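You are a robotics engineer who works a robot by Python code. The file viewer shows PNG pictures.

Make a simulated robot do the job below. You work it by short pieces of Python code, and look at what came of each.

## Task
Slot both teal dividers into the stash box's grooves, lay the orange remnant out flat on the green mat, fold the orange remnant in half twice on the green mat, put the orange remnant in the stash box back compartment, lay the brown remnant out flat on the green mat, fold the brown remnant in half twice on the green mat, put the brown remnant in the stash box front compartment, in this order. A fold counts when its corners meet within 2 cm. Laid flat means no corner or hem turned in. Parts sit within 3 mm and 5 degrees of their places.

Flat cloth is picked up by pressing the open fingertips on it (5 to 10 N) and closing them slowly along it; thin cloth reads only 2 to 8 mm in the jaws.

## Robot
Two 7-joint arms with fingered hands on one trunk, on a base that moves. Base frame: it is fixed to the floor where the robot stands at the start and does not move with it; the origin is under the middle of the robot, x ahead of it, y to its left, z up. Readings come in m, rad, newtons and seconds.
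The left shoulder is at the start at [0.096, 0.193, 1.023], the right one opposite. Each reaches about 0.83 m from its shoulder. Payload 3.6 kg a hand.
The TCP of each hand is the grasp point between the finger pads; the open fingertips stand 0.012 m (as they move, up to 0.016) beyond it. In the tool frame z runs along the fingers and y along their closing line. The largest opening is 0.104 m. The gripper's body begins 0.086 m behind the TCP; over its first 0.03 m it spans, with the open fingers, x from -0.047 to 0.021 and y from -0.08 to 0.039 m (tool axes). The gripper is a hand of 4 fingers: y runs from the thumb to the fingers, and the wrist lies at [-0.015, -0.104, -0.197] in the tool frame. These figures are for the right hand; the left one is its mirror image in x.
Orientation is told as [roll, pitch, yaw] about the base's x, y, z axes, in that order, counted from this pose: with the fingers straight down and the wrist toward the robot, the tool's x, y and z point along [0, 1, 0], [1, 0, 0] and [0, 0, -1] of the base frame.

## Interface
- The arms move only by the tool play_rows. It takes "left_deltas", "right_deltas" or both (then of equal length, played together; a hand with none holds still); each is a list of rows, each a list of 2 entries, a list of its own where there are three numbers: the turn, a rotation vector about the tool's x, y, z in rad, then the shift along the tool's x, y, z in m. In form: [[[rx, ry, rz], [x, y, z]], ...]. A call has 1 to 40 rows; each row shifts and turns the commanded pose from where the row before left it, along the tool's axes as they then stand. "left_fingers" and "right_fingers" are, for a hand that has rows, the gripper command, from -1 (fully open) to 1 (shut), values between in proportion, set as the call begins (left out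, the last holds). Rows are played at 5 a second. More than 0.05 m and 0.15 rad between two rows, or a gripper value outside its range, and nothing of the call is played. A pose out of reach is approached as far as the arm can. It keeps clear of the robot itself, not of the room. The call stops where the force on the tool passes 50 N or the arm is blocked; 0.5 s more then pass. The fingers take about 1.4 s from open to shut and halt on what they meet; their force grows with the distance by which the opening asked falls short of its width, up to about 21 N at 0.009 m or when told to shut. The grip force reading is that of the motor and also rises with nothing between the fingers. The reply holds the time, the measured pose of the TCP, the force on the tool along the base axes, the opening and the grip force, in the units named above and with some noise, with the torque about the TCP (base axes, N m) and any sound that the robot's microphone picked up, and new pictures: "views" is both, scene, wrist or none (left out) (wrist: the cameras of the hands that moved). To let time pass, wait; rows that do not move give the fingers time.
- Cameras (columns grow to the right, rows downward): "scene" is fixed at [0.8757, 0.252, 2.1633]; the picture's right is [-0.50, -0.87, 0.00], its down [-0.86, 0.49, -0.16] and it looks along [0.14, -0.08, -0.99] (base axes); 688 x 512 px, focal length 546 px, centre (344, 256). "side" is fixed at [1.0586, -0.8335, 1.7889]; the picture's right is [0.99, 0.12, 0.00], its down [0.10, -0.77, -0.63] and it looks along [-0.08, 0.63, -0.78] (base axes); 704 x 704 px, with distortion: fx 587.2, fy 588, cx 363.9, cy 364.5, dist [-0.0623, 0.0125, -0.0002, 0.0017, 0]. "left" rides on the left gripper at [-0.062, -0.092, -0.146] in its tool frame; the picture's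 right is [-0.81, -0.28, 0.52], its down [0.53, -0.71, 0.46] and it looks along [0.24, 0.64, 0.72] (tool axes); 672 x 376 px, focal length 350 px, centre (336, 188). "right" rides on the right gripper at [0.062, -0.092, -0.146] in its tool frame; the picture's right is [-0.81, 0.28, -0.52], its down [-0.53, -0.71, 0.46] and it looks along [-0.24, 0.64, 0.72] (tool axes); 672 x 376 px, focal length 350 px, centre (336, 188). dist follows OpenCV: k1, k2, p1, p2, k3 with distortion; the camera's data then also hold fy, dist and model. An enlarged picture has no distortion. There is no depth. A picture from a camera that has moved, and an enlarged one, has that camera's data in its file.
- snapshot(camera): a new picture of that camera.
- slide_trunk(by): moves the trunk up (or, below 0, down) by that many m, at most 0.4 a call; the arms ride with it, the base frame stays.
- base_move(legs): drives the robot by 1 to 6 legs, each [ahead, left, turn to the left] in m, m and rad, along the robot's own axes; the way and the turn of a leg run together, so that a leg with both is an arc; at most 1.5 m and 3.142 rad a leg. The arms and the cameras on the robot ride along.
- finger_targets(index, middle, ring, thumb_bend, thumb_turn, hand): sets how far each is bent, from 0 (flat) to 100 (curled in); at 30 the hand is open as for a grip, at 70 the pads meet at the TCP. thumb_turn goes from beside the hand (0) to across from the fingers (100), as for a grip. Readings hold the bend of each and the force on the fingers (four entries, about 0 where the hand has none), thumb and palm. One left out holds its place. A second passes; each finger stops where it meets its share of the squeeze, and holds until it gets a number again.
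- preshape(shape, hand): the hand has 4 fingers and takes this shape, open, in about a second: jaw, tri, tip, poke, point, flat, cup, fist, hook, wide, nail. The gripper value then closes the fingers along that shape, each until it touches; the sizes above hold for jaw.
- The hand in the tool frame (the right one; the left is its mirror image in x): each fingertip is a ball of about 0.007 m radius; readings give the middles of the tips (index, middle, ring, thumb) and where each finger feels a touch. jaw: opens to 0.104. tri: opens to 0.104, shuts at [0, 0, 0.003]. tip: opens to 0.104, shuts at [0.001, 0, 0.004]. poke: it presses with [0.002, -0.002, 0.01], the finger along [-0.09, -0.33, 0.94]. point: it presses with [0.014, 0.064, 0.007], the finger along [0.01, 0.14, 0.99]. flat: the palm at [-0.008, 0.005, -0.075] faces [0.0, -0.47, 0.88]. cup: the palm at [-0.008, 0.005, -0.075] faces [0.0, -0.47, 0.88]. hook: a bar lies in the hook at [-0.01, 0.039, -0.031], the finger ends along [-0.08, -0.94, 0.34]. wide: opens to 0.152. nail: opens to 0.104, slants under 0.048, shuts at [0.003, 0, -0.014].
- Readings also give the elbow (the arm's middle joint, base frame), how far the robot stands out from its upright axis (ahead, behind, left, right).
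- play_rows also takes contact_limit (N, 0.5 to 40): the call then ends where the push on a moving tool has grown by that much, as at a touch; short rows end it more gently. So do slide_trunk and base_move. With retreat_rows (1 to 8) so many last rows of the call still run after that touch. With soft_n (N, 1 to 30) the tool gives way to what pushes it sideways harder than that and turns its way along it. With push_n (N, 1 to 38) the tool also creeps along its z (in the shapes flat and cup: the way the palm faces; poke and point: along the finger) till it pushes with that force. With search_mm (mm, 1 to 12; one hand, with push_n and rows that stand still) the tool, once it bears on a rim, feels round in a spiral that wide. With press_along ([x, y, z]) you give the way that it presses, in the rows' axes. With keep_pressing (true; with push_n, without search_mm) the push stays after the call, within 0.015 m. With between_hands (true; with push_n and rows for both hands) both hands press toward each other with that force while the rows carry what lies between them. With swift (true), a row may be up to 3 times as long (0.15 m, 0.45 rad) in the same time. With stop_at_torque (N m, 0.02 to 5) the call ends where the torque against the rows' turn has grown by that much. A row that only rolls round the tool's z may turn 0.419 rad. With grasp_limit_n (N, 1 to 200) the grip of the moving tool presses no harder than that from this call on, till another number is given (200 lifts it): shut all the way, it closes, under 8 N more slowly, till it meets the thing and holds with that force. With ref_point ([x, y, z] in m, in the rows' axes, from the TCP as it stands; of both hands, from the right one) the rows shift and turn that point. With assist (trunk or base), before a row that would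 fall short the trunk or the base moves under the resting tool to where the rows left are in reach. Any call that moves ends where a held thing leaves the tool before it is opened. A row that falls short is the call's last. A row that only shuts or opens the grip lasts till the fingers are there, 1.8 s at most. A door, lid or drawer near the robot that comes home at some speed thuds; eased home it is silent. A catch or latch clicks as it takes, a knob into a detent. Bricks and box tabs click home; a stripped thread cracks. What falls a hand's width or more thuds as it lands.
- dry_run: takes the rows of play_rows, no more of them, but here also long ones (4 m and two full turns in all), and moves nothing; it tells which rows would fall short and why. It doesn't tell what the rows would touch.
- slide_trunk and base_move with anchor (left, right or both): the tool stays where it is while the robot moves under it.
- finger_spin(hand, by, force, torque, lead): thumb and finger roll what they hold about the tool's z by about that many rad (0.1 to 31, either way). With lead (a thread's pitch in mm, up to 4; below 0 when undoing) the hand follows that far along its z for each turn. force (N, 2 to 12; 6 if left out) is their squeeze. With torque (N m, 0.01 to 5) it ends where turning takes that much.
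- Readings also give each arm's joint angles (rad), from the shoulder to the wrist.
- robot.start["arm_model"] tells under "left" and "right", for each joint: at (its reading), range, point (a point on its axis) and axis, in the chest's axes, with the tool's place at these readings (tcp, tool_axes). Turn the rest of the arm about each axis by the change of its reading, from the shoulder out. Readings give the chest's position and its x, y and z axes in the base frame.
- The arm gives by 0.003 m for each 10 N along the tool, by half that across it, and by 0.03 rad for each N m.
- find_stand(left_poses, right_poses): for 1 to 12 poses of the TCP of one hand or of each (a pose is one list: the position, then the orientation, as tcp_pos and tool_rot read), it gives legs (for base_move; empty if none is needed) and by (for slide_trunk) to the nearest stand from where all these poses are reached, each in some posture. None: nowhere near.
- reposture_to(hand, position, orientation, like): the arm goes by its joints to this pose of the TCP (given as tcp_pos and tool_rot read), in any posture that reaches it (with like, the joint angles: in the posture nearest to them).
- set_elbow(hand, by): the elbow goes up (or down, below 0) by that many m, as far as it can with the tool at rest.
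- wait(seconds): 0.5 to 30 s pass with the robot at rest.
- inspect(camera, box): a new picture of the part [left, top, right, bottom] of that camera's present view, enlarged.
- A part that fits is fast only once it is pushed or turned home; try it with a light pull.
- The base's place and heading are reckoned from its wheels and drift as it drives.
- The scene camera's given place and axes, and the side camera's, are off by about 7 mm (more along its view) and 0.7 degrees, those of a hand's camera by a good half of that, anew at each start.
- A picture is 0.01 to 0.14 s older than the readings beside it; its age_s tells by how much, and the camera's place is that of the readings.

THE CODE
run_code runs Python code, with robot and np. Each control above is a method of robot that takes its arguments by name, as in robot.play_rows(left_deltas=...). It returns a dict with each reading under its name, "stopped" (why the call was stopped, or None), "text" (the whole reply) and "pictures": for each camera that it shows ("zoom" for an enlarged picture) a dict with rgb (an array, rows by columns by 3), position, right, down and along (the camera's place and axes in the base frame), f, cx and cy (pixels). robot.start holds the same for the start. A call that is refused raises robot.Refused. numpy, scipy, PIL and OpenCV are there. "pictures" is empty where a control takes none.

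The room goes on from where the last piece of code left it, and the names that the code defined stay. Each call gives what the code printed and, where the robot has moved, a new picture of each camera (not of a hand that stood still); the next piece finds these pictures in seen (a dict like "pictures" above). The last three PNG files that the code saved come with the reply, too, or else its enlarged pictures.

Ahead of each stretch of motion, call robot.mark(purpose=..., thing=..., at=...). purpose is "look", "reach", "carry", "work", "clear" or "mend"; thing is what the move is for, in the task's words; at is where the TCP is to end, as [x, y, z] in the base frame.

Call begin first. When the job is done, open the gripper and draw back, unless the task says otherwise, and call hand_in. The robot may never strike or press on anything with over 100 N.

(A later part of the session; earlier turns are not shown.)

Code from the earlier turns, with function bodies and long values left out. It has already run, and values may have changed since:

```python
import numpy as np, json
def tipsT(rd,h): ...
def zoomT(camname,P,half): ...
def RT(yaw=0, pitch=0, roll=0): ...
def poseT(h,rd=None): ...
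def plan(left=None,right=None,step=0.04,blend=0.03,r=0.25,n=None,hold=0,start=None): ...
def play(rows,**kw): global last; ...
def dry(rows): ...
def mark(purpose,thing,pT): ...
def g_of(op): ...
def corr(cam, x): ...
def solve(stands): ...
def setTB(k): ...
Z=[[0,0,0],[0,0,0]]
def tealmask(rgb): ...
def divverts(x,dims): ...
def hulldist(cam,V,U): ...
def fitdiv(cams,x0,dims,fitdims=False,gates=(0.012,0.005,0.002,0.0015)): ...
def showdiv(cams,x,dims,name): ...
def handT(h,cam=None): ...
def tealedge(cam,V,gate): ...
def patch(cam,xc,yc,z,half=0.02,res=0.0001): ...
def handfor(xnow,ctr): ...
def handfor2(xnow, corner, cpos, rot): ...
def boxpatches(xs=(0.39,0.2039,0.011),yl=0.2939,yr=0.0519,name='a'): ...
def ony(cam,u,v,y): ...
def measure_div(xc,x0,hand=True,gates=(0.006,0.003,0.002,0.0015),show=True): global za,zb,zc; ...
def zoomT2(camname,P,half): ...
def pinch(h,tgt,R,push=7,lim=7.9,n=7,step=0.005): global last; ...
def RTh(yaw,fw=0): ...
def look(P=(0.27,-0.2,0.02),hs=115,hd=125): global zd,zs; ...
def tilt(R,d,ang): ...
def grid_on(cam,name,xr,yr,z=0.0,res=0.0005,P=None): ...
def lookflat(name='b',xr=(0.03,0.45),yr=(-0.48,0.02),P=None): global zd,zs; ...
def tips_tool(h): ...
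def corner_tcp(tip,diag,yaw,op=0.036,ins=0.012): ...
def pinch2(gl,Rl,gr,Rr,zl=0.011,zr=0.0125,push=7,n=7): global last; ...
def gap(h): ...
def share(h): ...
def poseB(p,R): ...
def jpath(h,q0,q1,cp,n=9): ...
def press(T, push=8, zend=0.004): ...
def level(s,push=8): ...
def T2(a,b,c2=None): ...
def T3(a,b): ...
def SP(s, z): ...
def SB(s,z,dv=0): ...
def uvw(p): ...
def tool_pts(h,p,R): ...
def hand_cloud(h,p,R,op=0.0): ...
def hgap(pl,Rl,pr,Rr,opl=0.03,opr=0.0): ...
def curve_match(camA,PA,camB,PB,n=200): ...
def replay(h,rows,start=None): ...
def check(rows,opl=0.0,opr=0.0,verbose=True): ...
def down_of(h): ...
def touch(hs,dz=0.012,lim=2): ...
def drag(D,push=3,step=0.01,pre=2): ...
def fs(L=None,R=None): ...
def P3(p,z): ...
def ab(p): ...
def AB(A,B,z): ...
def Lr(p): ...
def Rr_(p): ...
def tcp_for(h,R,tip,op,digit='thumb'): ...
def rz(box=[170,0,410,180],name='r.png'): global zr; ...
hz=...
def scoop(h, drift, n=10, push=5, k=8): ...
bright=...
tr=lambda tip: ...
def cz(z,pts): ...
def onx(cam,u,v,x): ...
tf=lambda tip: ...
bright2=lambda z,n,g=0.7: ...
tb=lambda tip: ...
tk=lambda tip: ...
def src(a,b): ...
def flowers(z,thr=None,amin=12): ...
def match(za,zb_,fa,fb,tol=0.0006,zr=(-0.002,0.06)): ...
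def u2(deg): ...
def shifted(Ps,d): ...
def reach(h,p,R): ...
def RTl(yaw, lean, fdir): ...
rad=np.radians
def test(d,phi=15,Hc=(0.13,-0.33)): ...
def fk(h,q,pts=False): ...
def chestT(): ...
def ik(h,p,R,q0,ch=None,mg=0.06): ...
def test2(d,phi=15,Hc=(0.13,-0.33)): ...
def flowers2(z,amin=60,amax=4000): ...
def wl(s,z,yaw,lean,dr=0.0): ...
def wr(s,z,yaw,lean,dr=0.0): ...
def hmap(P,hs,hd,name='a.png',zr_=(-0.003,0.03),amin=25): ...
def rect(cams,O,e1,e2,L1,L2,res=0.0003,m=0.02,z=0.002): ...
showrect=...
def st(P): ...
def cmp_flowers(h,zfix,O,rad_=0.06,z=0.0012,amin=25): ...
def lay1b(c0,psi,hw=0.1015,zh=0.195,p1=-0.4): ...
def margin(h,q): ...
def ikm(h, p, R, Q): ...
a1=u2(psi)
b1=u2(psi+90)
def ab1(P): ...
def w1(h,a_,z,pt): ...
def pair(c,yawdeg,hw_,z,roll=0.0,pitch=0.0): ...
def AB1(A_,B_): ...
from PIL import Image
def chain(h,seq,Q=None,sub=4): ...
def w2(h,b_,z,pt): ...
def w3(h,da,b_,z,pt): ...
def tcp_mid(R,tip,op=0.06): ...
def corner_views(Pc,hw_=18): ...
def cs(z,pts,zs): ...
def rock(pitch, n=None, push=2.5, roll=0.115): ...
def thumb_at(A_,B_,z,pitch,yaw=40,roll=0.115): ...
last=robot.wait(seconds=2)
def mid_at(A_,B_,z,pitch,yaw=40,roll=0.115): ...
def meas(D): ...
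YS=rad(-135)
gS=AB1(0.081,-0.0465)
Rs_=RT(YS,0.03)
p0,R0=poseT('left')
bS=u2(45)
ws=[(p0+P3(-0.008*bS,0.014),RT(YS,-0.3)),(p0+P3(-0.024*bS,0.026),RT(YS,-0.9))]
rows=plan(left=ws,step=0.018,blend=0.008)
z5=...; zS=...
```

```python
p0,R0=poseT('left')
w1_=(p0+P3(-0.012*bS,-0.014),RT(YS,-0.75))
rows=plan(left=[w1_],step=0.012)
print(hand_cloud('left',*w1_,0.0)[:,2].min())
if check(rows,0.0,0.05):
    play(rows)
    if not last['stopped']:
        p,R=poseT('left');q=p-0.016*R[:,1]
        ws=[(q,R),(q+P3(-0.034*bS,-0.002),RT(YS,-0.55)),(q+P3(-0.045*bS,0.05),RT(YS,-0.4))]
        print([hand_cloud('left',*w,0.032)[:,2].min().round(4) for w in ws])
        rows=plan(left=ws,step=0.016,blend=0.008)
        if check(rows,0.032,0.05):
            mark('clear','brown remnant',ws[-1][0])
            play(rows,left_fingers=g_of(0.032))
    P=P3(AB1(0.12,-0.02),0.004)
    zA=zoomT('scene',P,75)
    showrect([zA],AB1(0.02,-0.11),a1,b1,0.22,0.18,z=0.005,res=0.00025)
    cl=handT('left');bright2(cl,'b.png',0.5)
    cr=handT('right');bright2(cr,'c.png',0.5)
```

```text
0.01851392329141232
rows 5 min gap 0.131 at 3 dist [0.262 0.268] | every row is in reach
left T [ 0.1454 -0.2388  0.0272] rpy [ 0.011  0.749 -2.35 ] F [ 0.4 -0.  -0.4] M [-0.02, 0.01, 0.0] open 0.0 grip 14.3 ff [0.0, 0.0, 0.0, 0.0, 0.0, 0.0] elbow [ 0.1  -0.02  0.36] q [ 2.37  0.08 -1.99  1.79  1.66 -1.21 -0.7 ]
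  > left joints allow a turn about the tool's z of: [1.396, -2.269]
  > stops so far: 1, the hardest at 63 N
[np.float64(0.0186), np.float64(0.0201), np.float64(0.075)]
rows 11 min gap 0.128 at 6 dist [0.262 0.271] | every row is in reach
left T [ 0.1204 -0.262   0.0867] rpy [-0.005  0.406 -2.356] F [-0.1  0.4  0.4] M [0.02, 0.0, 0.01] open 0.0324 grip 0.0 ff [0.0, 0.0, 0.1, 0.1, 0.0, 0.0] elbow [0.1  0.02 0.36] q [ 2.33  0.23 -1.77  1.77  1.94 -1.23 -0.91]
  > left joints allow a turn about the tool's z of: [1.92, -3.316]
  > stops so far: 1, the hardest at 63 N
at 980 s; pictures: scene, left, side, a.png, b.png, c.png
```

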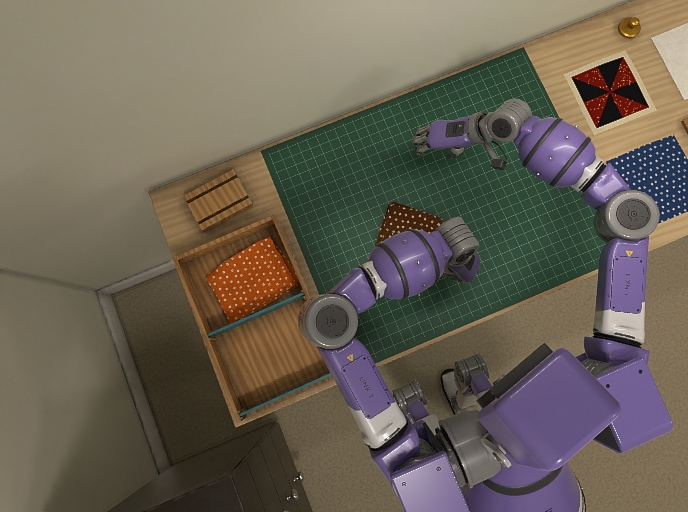

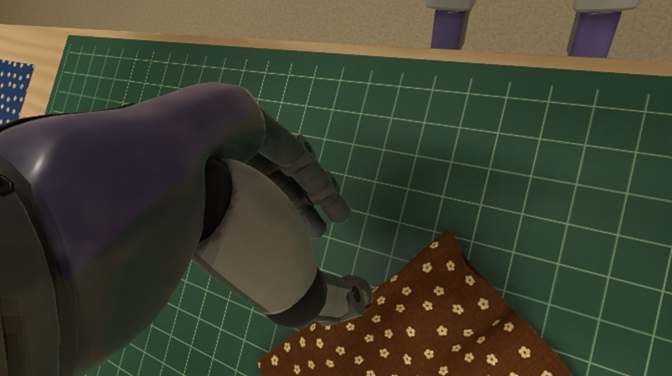

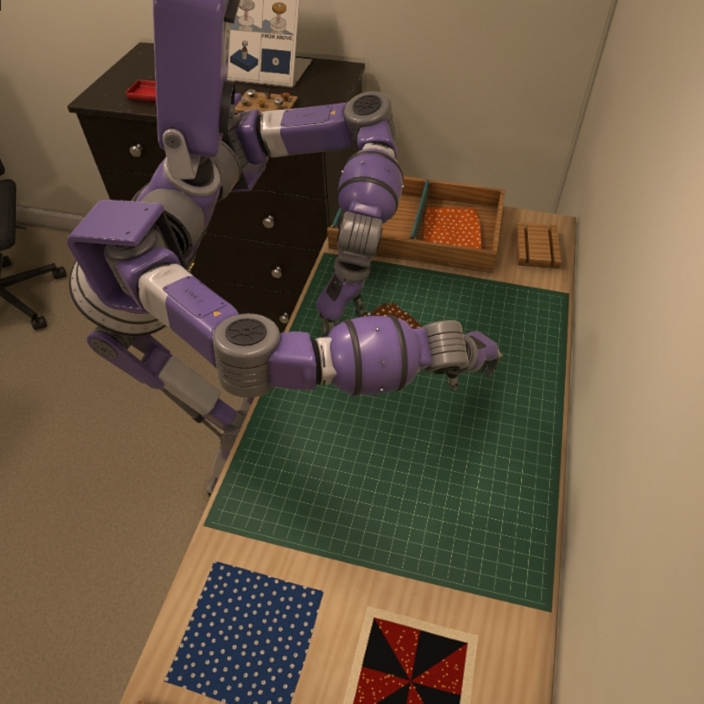

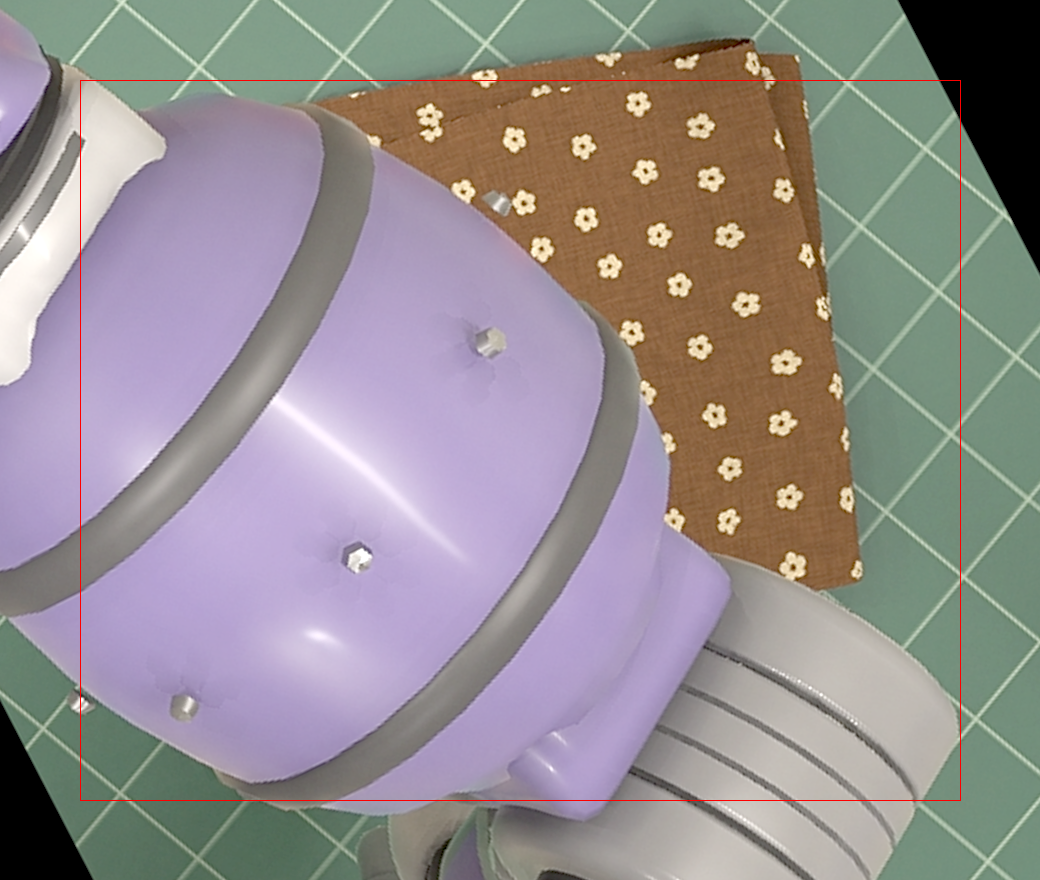

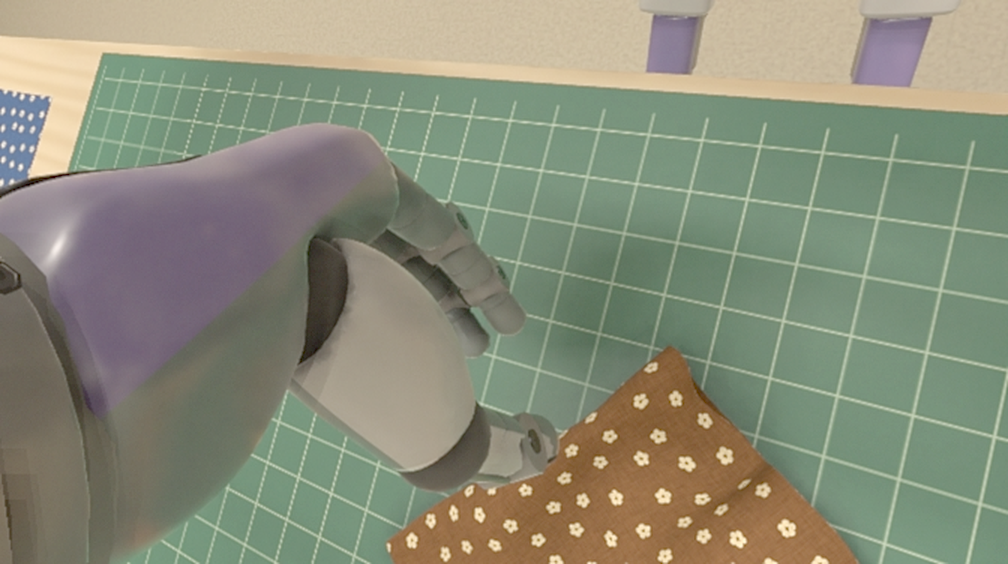

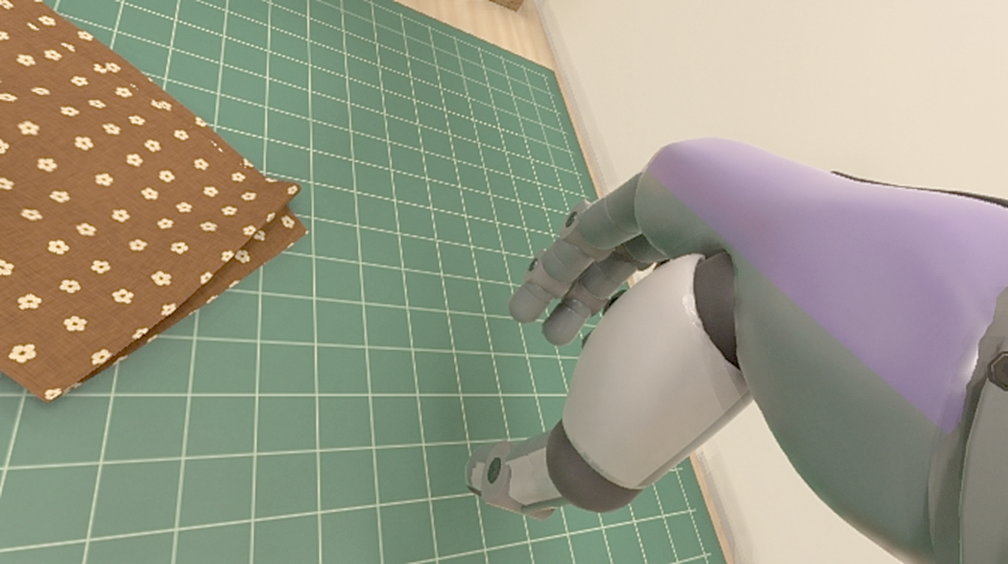

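```python
WL_=[((0.14,-0.2,0.11),RT(rad(-120),-0.25)),((0.175,-0.07,0.125),RT(rad(-85),-0.05)),((0.185,-0.005,0.115),RT(rad(-65),0.05))]
rows=plan(left=WL_,step=0.04,blend=0.03)
if check(rows,0.032,0.05):
    mark('clear','brown remnant',WL_[-1][0])
    play(rows)
    P=P3(AB1(0.12,0.0),0.004)
    zA=zoomT('scene',P,75)
    showrect([zA],AB1(0.02,-0.11),a1,b1,0.22,0.18,z=0.005,res=0.00025)
    z1=zoomT('scene',P3(AB1(0.032,0.03),0.004),18);bright2(z1,'b.png',0.5)
    z5=hz('left',P3(AB1(0.04,-0.01),0.008),100,'c.png');bright(z5,'c.png',0.5)
```

```text
rows 14 min gap 0.142 at 0 dist [0.271 0.4  ] | every row is in reach
left T [ 0.1859 -0.0049  0.1136] rpy [-0.002 -0.057 -1.141] F [-0.2 -0.1  0. ] M [0.0, 0.01, 0.01] open 0.0324 grip 0.1 ff [0.0, 0.1, 0.1, 0.1, 0.1, 0.0] elbow [-0.09  0.27  0.31] q [ 2.3   1.26 -1.76  1.96  1.98 -0.92 -0.58]
  > left joints allow a turn about the tool's z of: [2.793, -2.967]
  > stops so far: 1, the hardest at 63 N
at 983 s; pictures: scene, left, side, a.png, b.png, c.png
```

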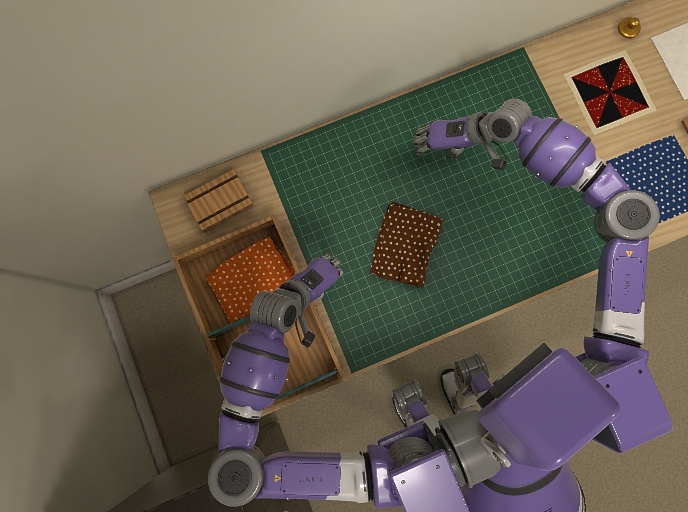

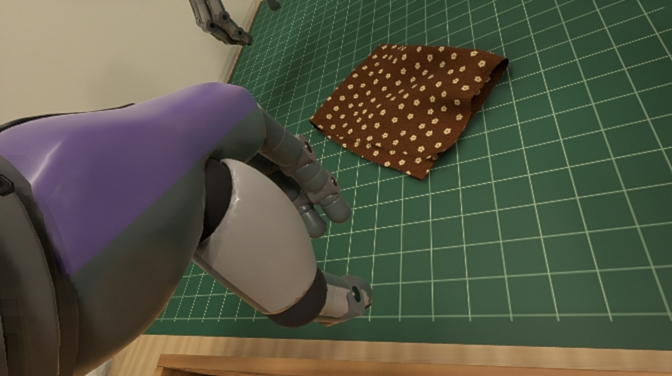

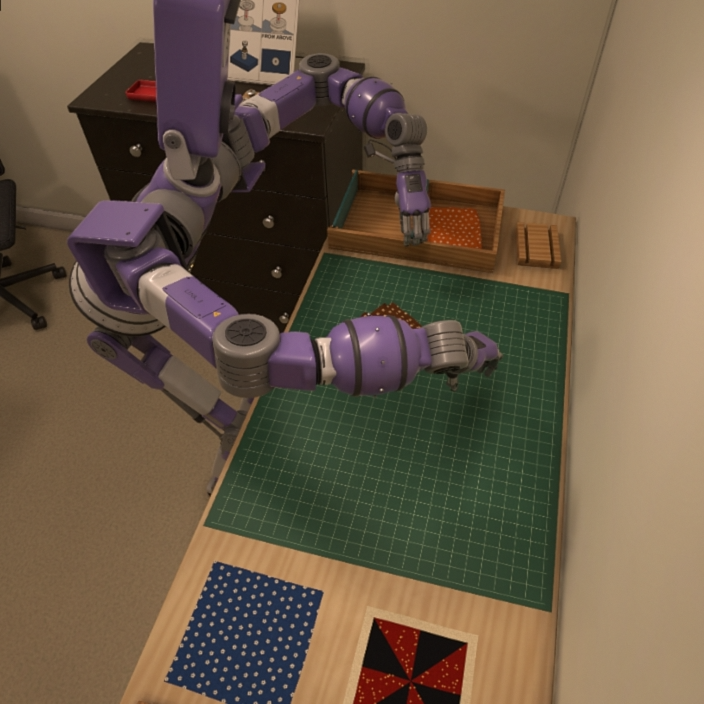

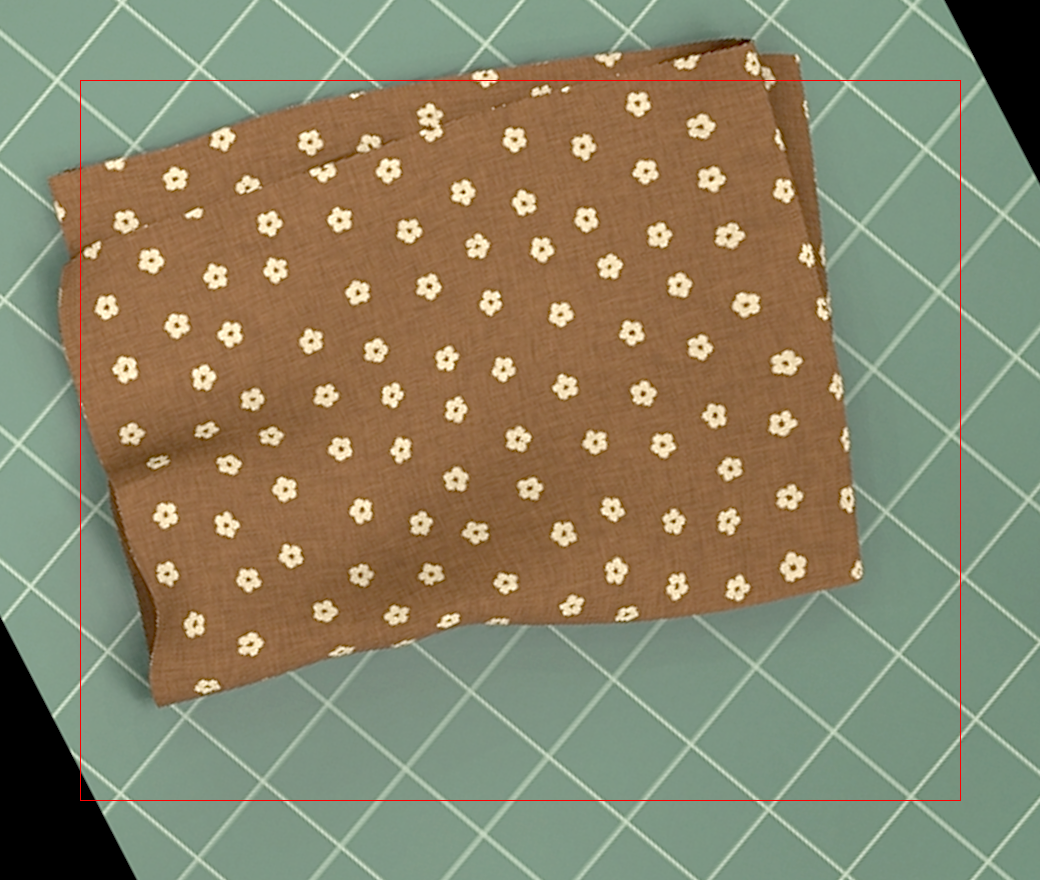

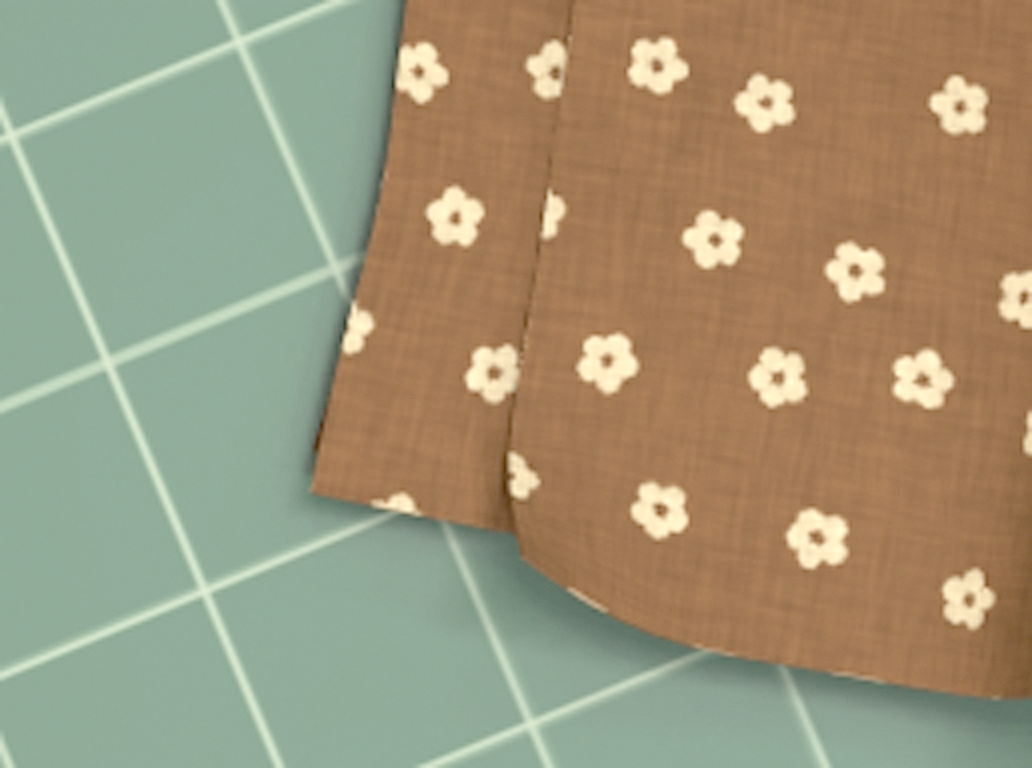

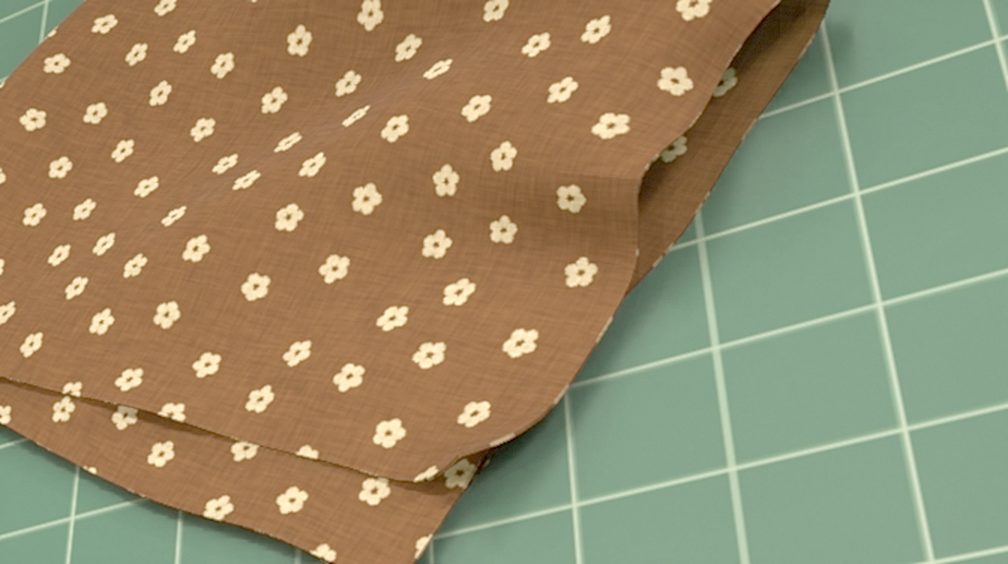

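```python
z5=hz('left',P3(AB1(0.018,0.035),0.008),40,'a.png');bright(z5,'a.png',0.5)
z6=hz('left',P3(AB1(0.035,-0.05),0.012),55,'c.png');bright(z6,'c.png',0.5)
cl=handT('left')
zA=zoomT('scene',P3(AB1(0.09,0.0),0.006),45)
f1=flowers2(zA,25)
zL=hz('left',P3(AB1(0.08,0.0),0.008),130,'l.png');f2=flowers2(zL,25)
from PIL import ImageDraw
im=Image.fromarray((np.clip((zA['rgb']/255.)**0.55*1.1,0,1)*255).astype(np.uint8)).resize((1376,1024),Image.LANCZOS);d=ImageDraw.Draw(im)
for pa,c in zip(f1,match(zA,zL,f1,f2,0.0014,(-0.002,0.04))):
    if c: d.text((pa[0]*2+12,pa[1]*2-4),'/'.join('%d'%round(x[2][2]*1000) for x in sorted(c,key=lambda t:t[2][2])),fill=(0,255,255))
im.save('b.png')
```

```text
at 983 s; pictures: c.png, l.png, b.png
```

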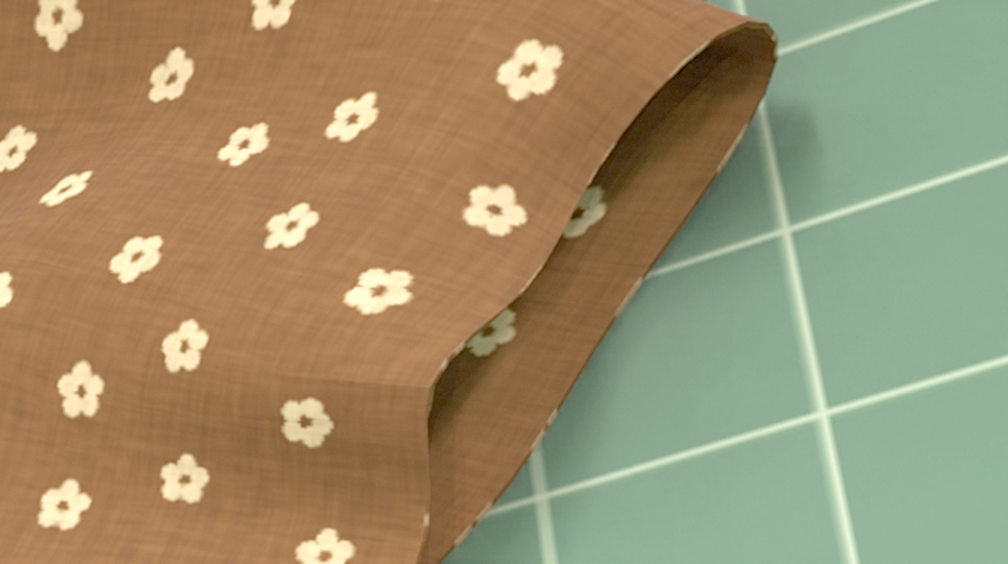

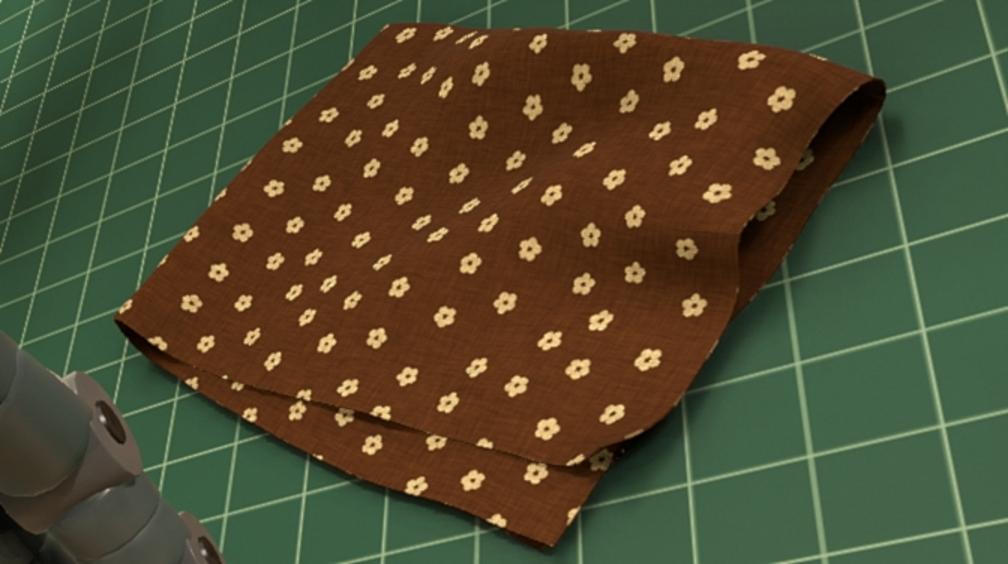

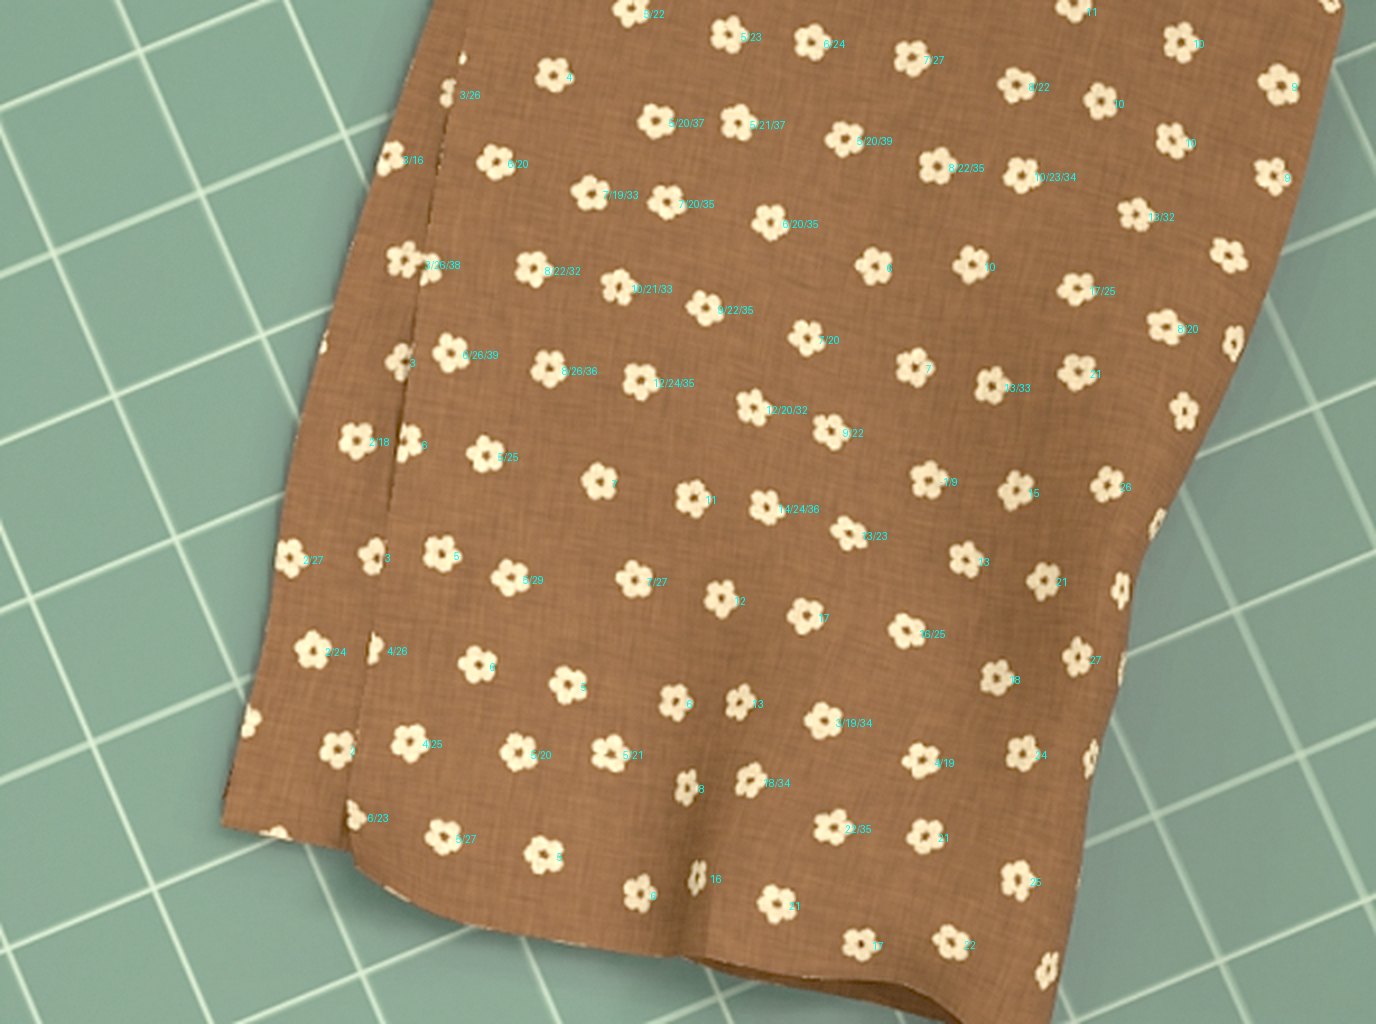

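```python
bright(z5,'a.png',0.45)
z1=zoomT('scene',P3(AB1(0.02,0.035),0.004),18);bright2(z1,'b.png',0.5)
```

```text
at 983 s; pictures: a.png, b.png
```

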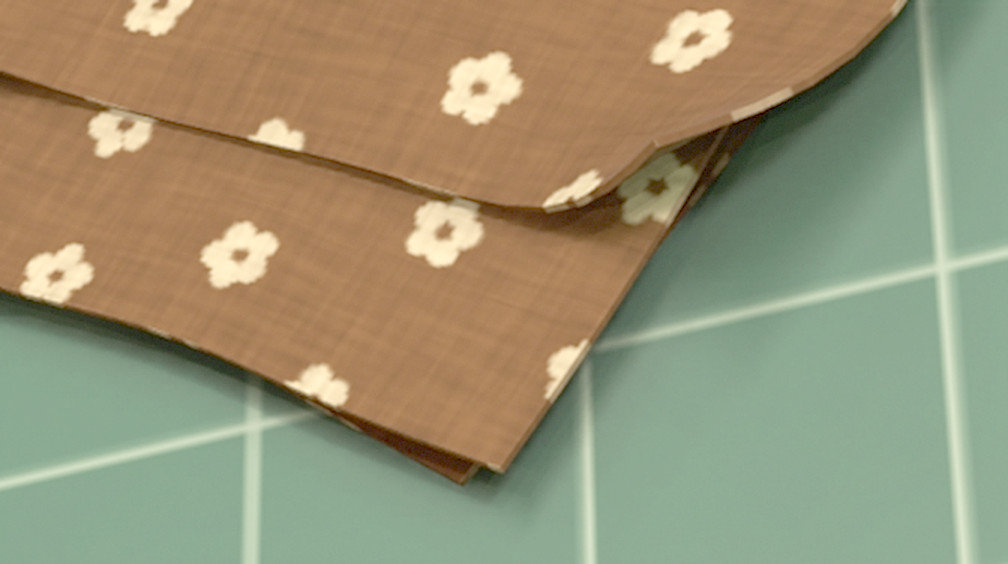

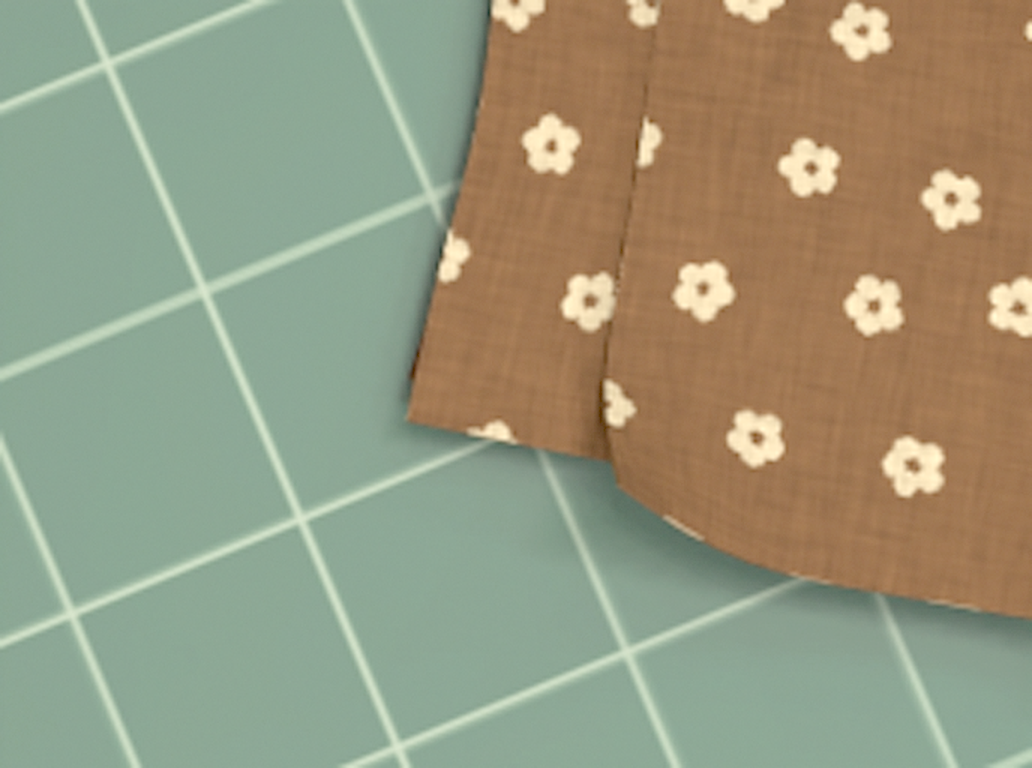

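```python
o_=meas({'W':[(z1,407,420),(z5,502,470)],'Rc':[(z1,409,379),(z5,463,484)],'D':[(z1,617,484),(z5,657,146)]})
o2=meas({'f_flap':[(z1,756,438),(z5,481,87)],'f_edge':[(z1,913,465),(z5,692,40)],'fW':[(z1,589,300),(z5,443,233)],'fW2':[(z1,551,145),(z5,239,255)]})
a2=u2(-39);b2=u2(51);O2=o_['W'][:2].copy()
def ab2(P): return np.array([(P[:2]-O2)@a2,(P[:2]-O2)@b2,P[2]]).round(4)
def AB2(A_,B_): return O2+A_*a2+B_*b2
for d_ in(o_,o2):
    for nm,v in d_.items(): print(nm,v.round(4),ab2(v))
```

```text
W [0.0121 0.045  0.0023] [0.0006, 0.0006]
Rc [ 0.0164  0.0468 -0.0014] [0.0005, 0.0005]
D [0.0144 0.0229 0.0135] [0.0007, 0.0007]
{'Rc-W': 0.006, 'D-W': 0.0249, 'D-Rc': 0.0283}
f_flap [0.0276 0.0195 0.0127] [0.0067, 0.0067]
f_edge [ 0.0357  0.0027 -0.0091] [0.0057, 0.0057]
fW [0.0316 0.0341 0.0024] [0.0005, 0.0005]
fW2 [0.0441 0.0447 0.0023] [0.0005, 0.0005]
{'f_edge-f_flap': 0.0287, 'fW-f_flap': 0.0183, 'fW-f_edge': 0.0336, 'fW2-f_flap': 0.0319, 'fW2-f_edge': 0.0443, 'fW2-fW': 0.0164}
W [ 0.1822 -0.1153  0.0023] [0.     0.     0.0023]
Rc [ 0.1864 -0.1175 -0.0014] [ 0.0046  0.001  -0.0014]
D [ 0.1668 -0.1313  0.0135] [-0.0019 -0.0221  0.0135]
f_flap [ 0.1727 -0.1436  0.0127] [ 0.0104 -0.0279  0.0127]
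f_edge [ 0.165  -0.1606 -0.0091] [ 0.0151 -0.0459 -0.0091]
fW [ 0.1864 -0.1373  0.0024] [ 0.0171 -0.0144  0.0024]
fW2 [ 0.2026 -0.14    0.0023] [ 0.0314 -0.0063  0.0023]
at 983 s; pictures: none, as the robot has not moved
```

```python
YD=rad(85);Rd=RT(YD,0.1,-0.05);OPD=0.017
thD=np.array([0,-(OPD/2+0.008),0.003])
def tcpD(A_,B_,z,R=None):
    R=Rd if R is None else R
    return P3(AB2(A_,B_),z)-R@thD
pD=tcpD(0.0096,-0.034,0.024)
for t in ([0.006,OPD/2+0.007,0.0036],[-0.011,OPD/2+0.007,0.004],[-0.028,OPD/2+0.008,0]): print(ab2(pD+Rd@np.array(t)))
WR_=[((0.27,-0.25,0.085),RT(rad(75),0.08,-0.02)),(pD+[0.003,-0.005,0.025],Rd),(pD,Rd)]
rows=plan(right=WR_,step=0.035,blend=0.025)
if check(rows,0.032,0.03):
    mark('reach','brown remnant',tcpD(0.0096,-0.034,0.012))
    play(rows,right_fingers=g_of(OPD))
    print([ab2(t) for t in tipsT(last,'right')])
    z6=hz('right',P3(AB2(0.0,-0.02),0.008),60,'a.png');bright(z6,'a.png',0.5)
    z5=hz('left',P3(AB2(0.0,-0.02),0.008),45,'b.png');bright(z5,'b.png',0.5)
    z7=hz('right',P3(AB2(-0.005,-0.06),0.008),150,'c.png');bright(z7,'c.png',0.5)
```

```text
[-0.0132 -0.0109  0.0263]
[ 0.0009 -0.0014  0.0267]
[0.0145 0.0084 0.0317]
rows 12 min gap 0.05 at 10 dist [0.15 0.39] | every row is in reach
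right T [ 0.1685 -0.1301  0.0279] rpy [-0.049 -0.097  1.482] F [ 0.  -0.9  0.7] M [-0.01, 0.03, 0.0] open 0.0148 grip 0.1 ff [0.0, 0.0, 0.1, 0.0, 0.0, 0.1] elbow [ 0.09 -0.51  0.33] q [ 2.28  0.42 -2.02  1.84  1.66 -0.41 -0.14]
  > right joints allow a turn about the tool's z of: [0.0, 0.0]
  > stops so far: 1, the hardest at 63 N
[array([-0.0152, -0.0104,  0.026 ]), array([-0.0012, -0.0003,  0.0265]), array([0.0131, 0.0098, 0.0304]), array([ 0.0079, -0.0336,  0.0226])]
at 986 s; pictures: scene, right, side, a.png, b.png, c.png
```

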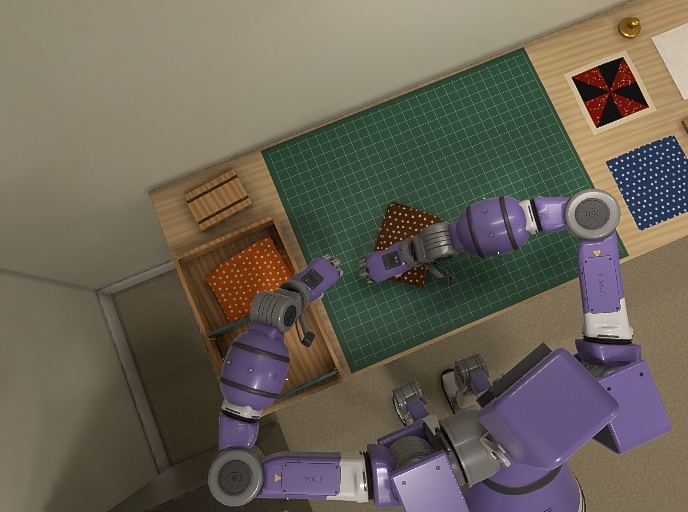

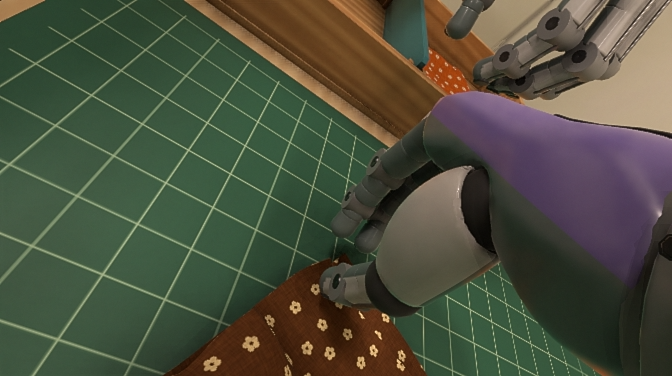

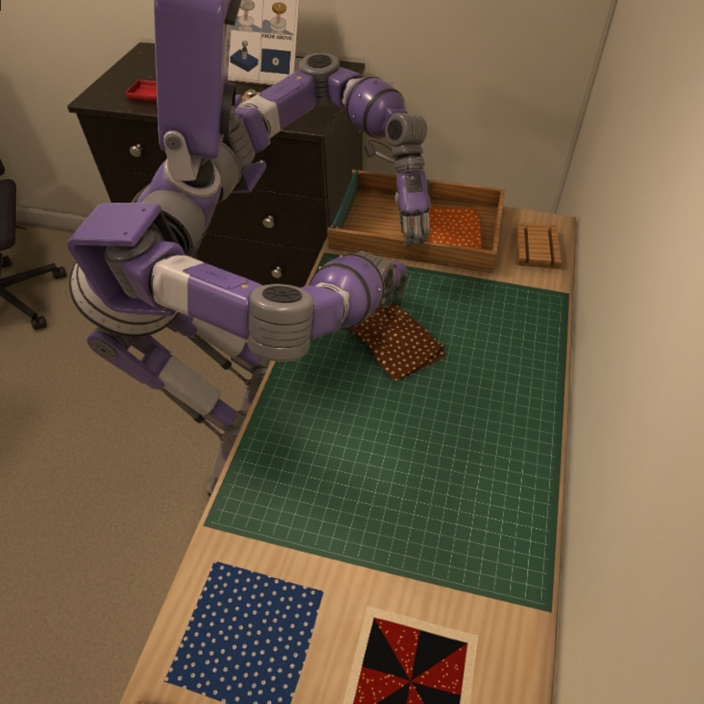

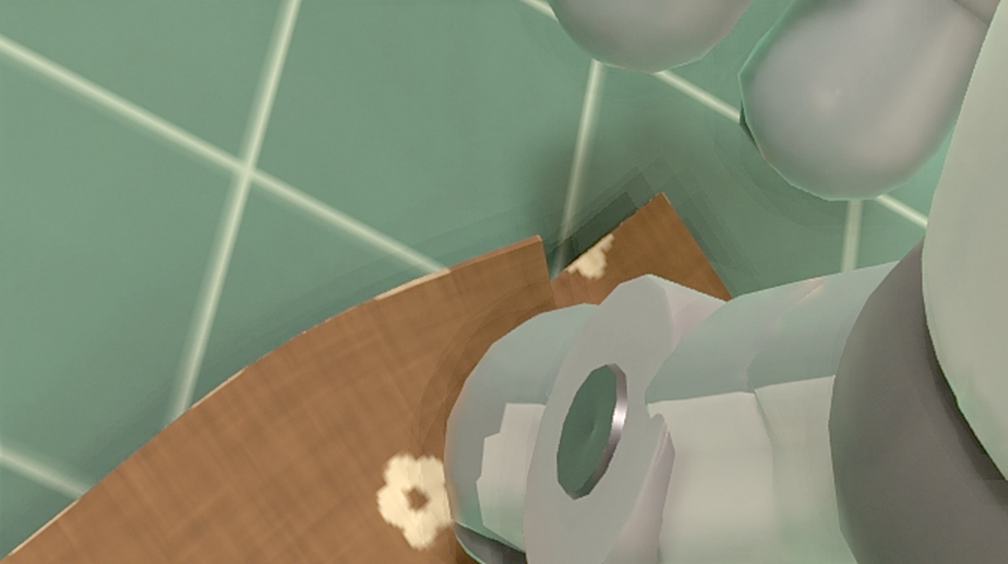

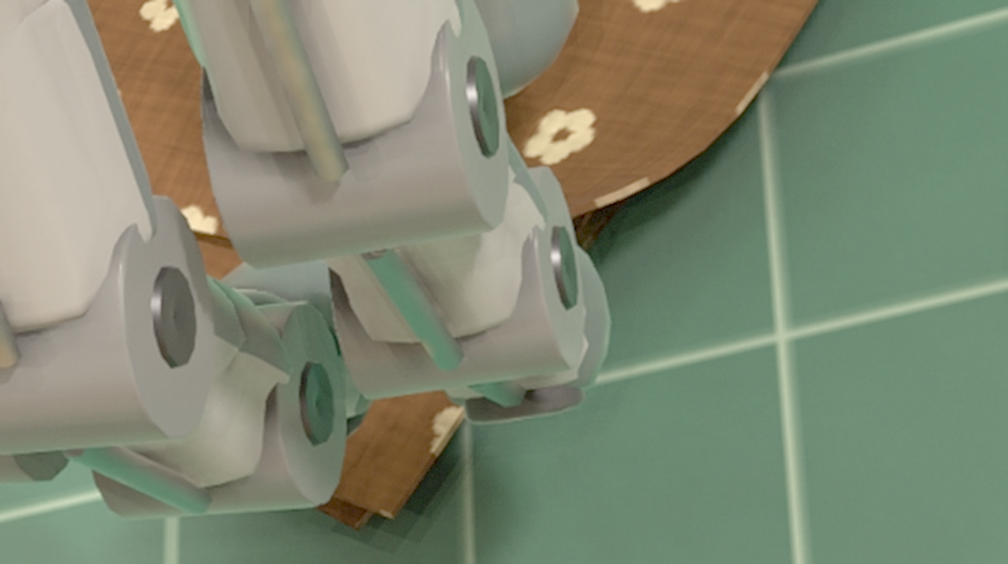

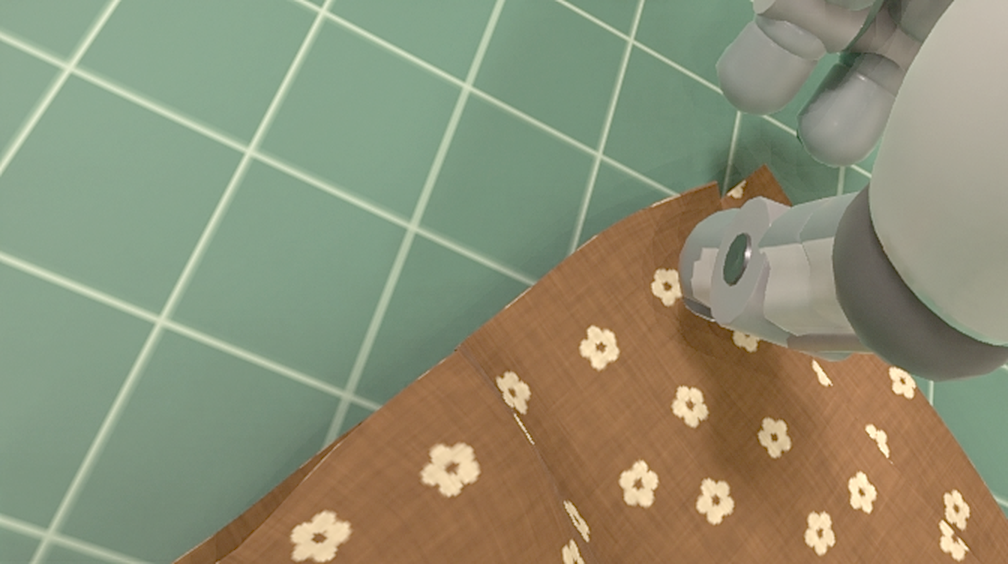

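```python
p,R=poseT('right')
tgt=p+P3(0.002*a2-0.0005*b2,-0.016)
play(plan(right=[(tgt,R)],step=0.005,r=0),contact_limit=1.5)
print([ab2(t) for t in tipsT(last,'right')])
mark('work','brown remnant',poseT('right')[0]+P3(0.012*b2,0.003))
rows=[[[0,0,0],[0,-0.010/4 if i<4 else 0,0]] for i in range(7)]
play({'right_deltas':rows},push_n=2,grasp_limit_n=6,right_fingers=1)
print(gap('right'),[ab2(t) for t in tipsT(last,'right')])
z6=hz('right',P3(AB2(0.0,-0.03),0.008),60,'a.png');bright(z6,'a.png',0.5)
z5=hz('left',P3(AB2(0.0,-0.02),0.008),45,'b.png');bright(z5,'b.png',0.5)
```

```text
STOPPED: stopped in row 4 (right hand): the force on the tool changed by as much as was asked; the commanded pose now lies on the row's line, as far along as the tool got
right T [ 0.1697 -0.1311  0.0159] rpy [-0.049 -0.097  1.481] F [-0.6 -0.3 -0.2] M [0.0, 0.01, -0.03] open 0.018 grip 0.0 ff [0.1, 0.0, 0.1, 0.0, 0.1, 0.0] elbow [ 0.09 -0.51  0.32] q [ 2.25  0.41 -2.03  1.83  1.64 -0.4  -0.15]
  > right joints allow a turn about the tool's z of: [0.0, 0.0]
  > stops so far: 1, the hardest at 63 N
  > stopped in row 4 (right hand): the force on the tool changed by as much as was asked; the commanded pose now lies on the row's line, as far along as the tool got
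[array([-0.0137, -0.0105,  0.014 ]), array([ 0.0003, -0.0004,  0.0145]), array([0.0147, 0.0096, 0.0184]), array([ 0.0096, -0.0342,  0.0111])]
right T [ 0.1694 -0.1414  0.0145] rpy [-0.049 -0.097  1.482] F [-0.5  0.3  2.6] M [0.0, 0.03, -0.01] open 0.0002 grip 5.2 ff [0.0, 0.0, 0.1, 0.0, 0.0, 0.0] elbow [ 0.09 -0.52  0.32] q [ 2.25  0.44 -2.03  1.85  1.64 -0.41 -0.17]
  > right joints allow a turn about the tool's z of: [0.0, 0.0]
  > stops so far: 1, the hardest at 63 N
0.0082 [array([-0.0014, -0.027 ,  0.0086]), array([ 0.0163, -0.0212,  0.0114]), array([ 0.0289, -0.0132,  0.0147]), array([ 0.0103, -0.032 ,  0.0098])]
at 989 s; pictures: scene, right, side, a.png, b.png
```

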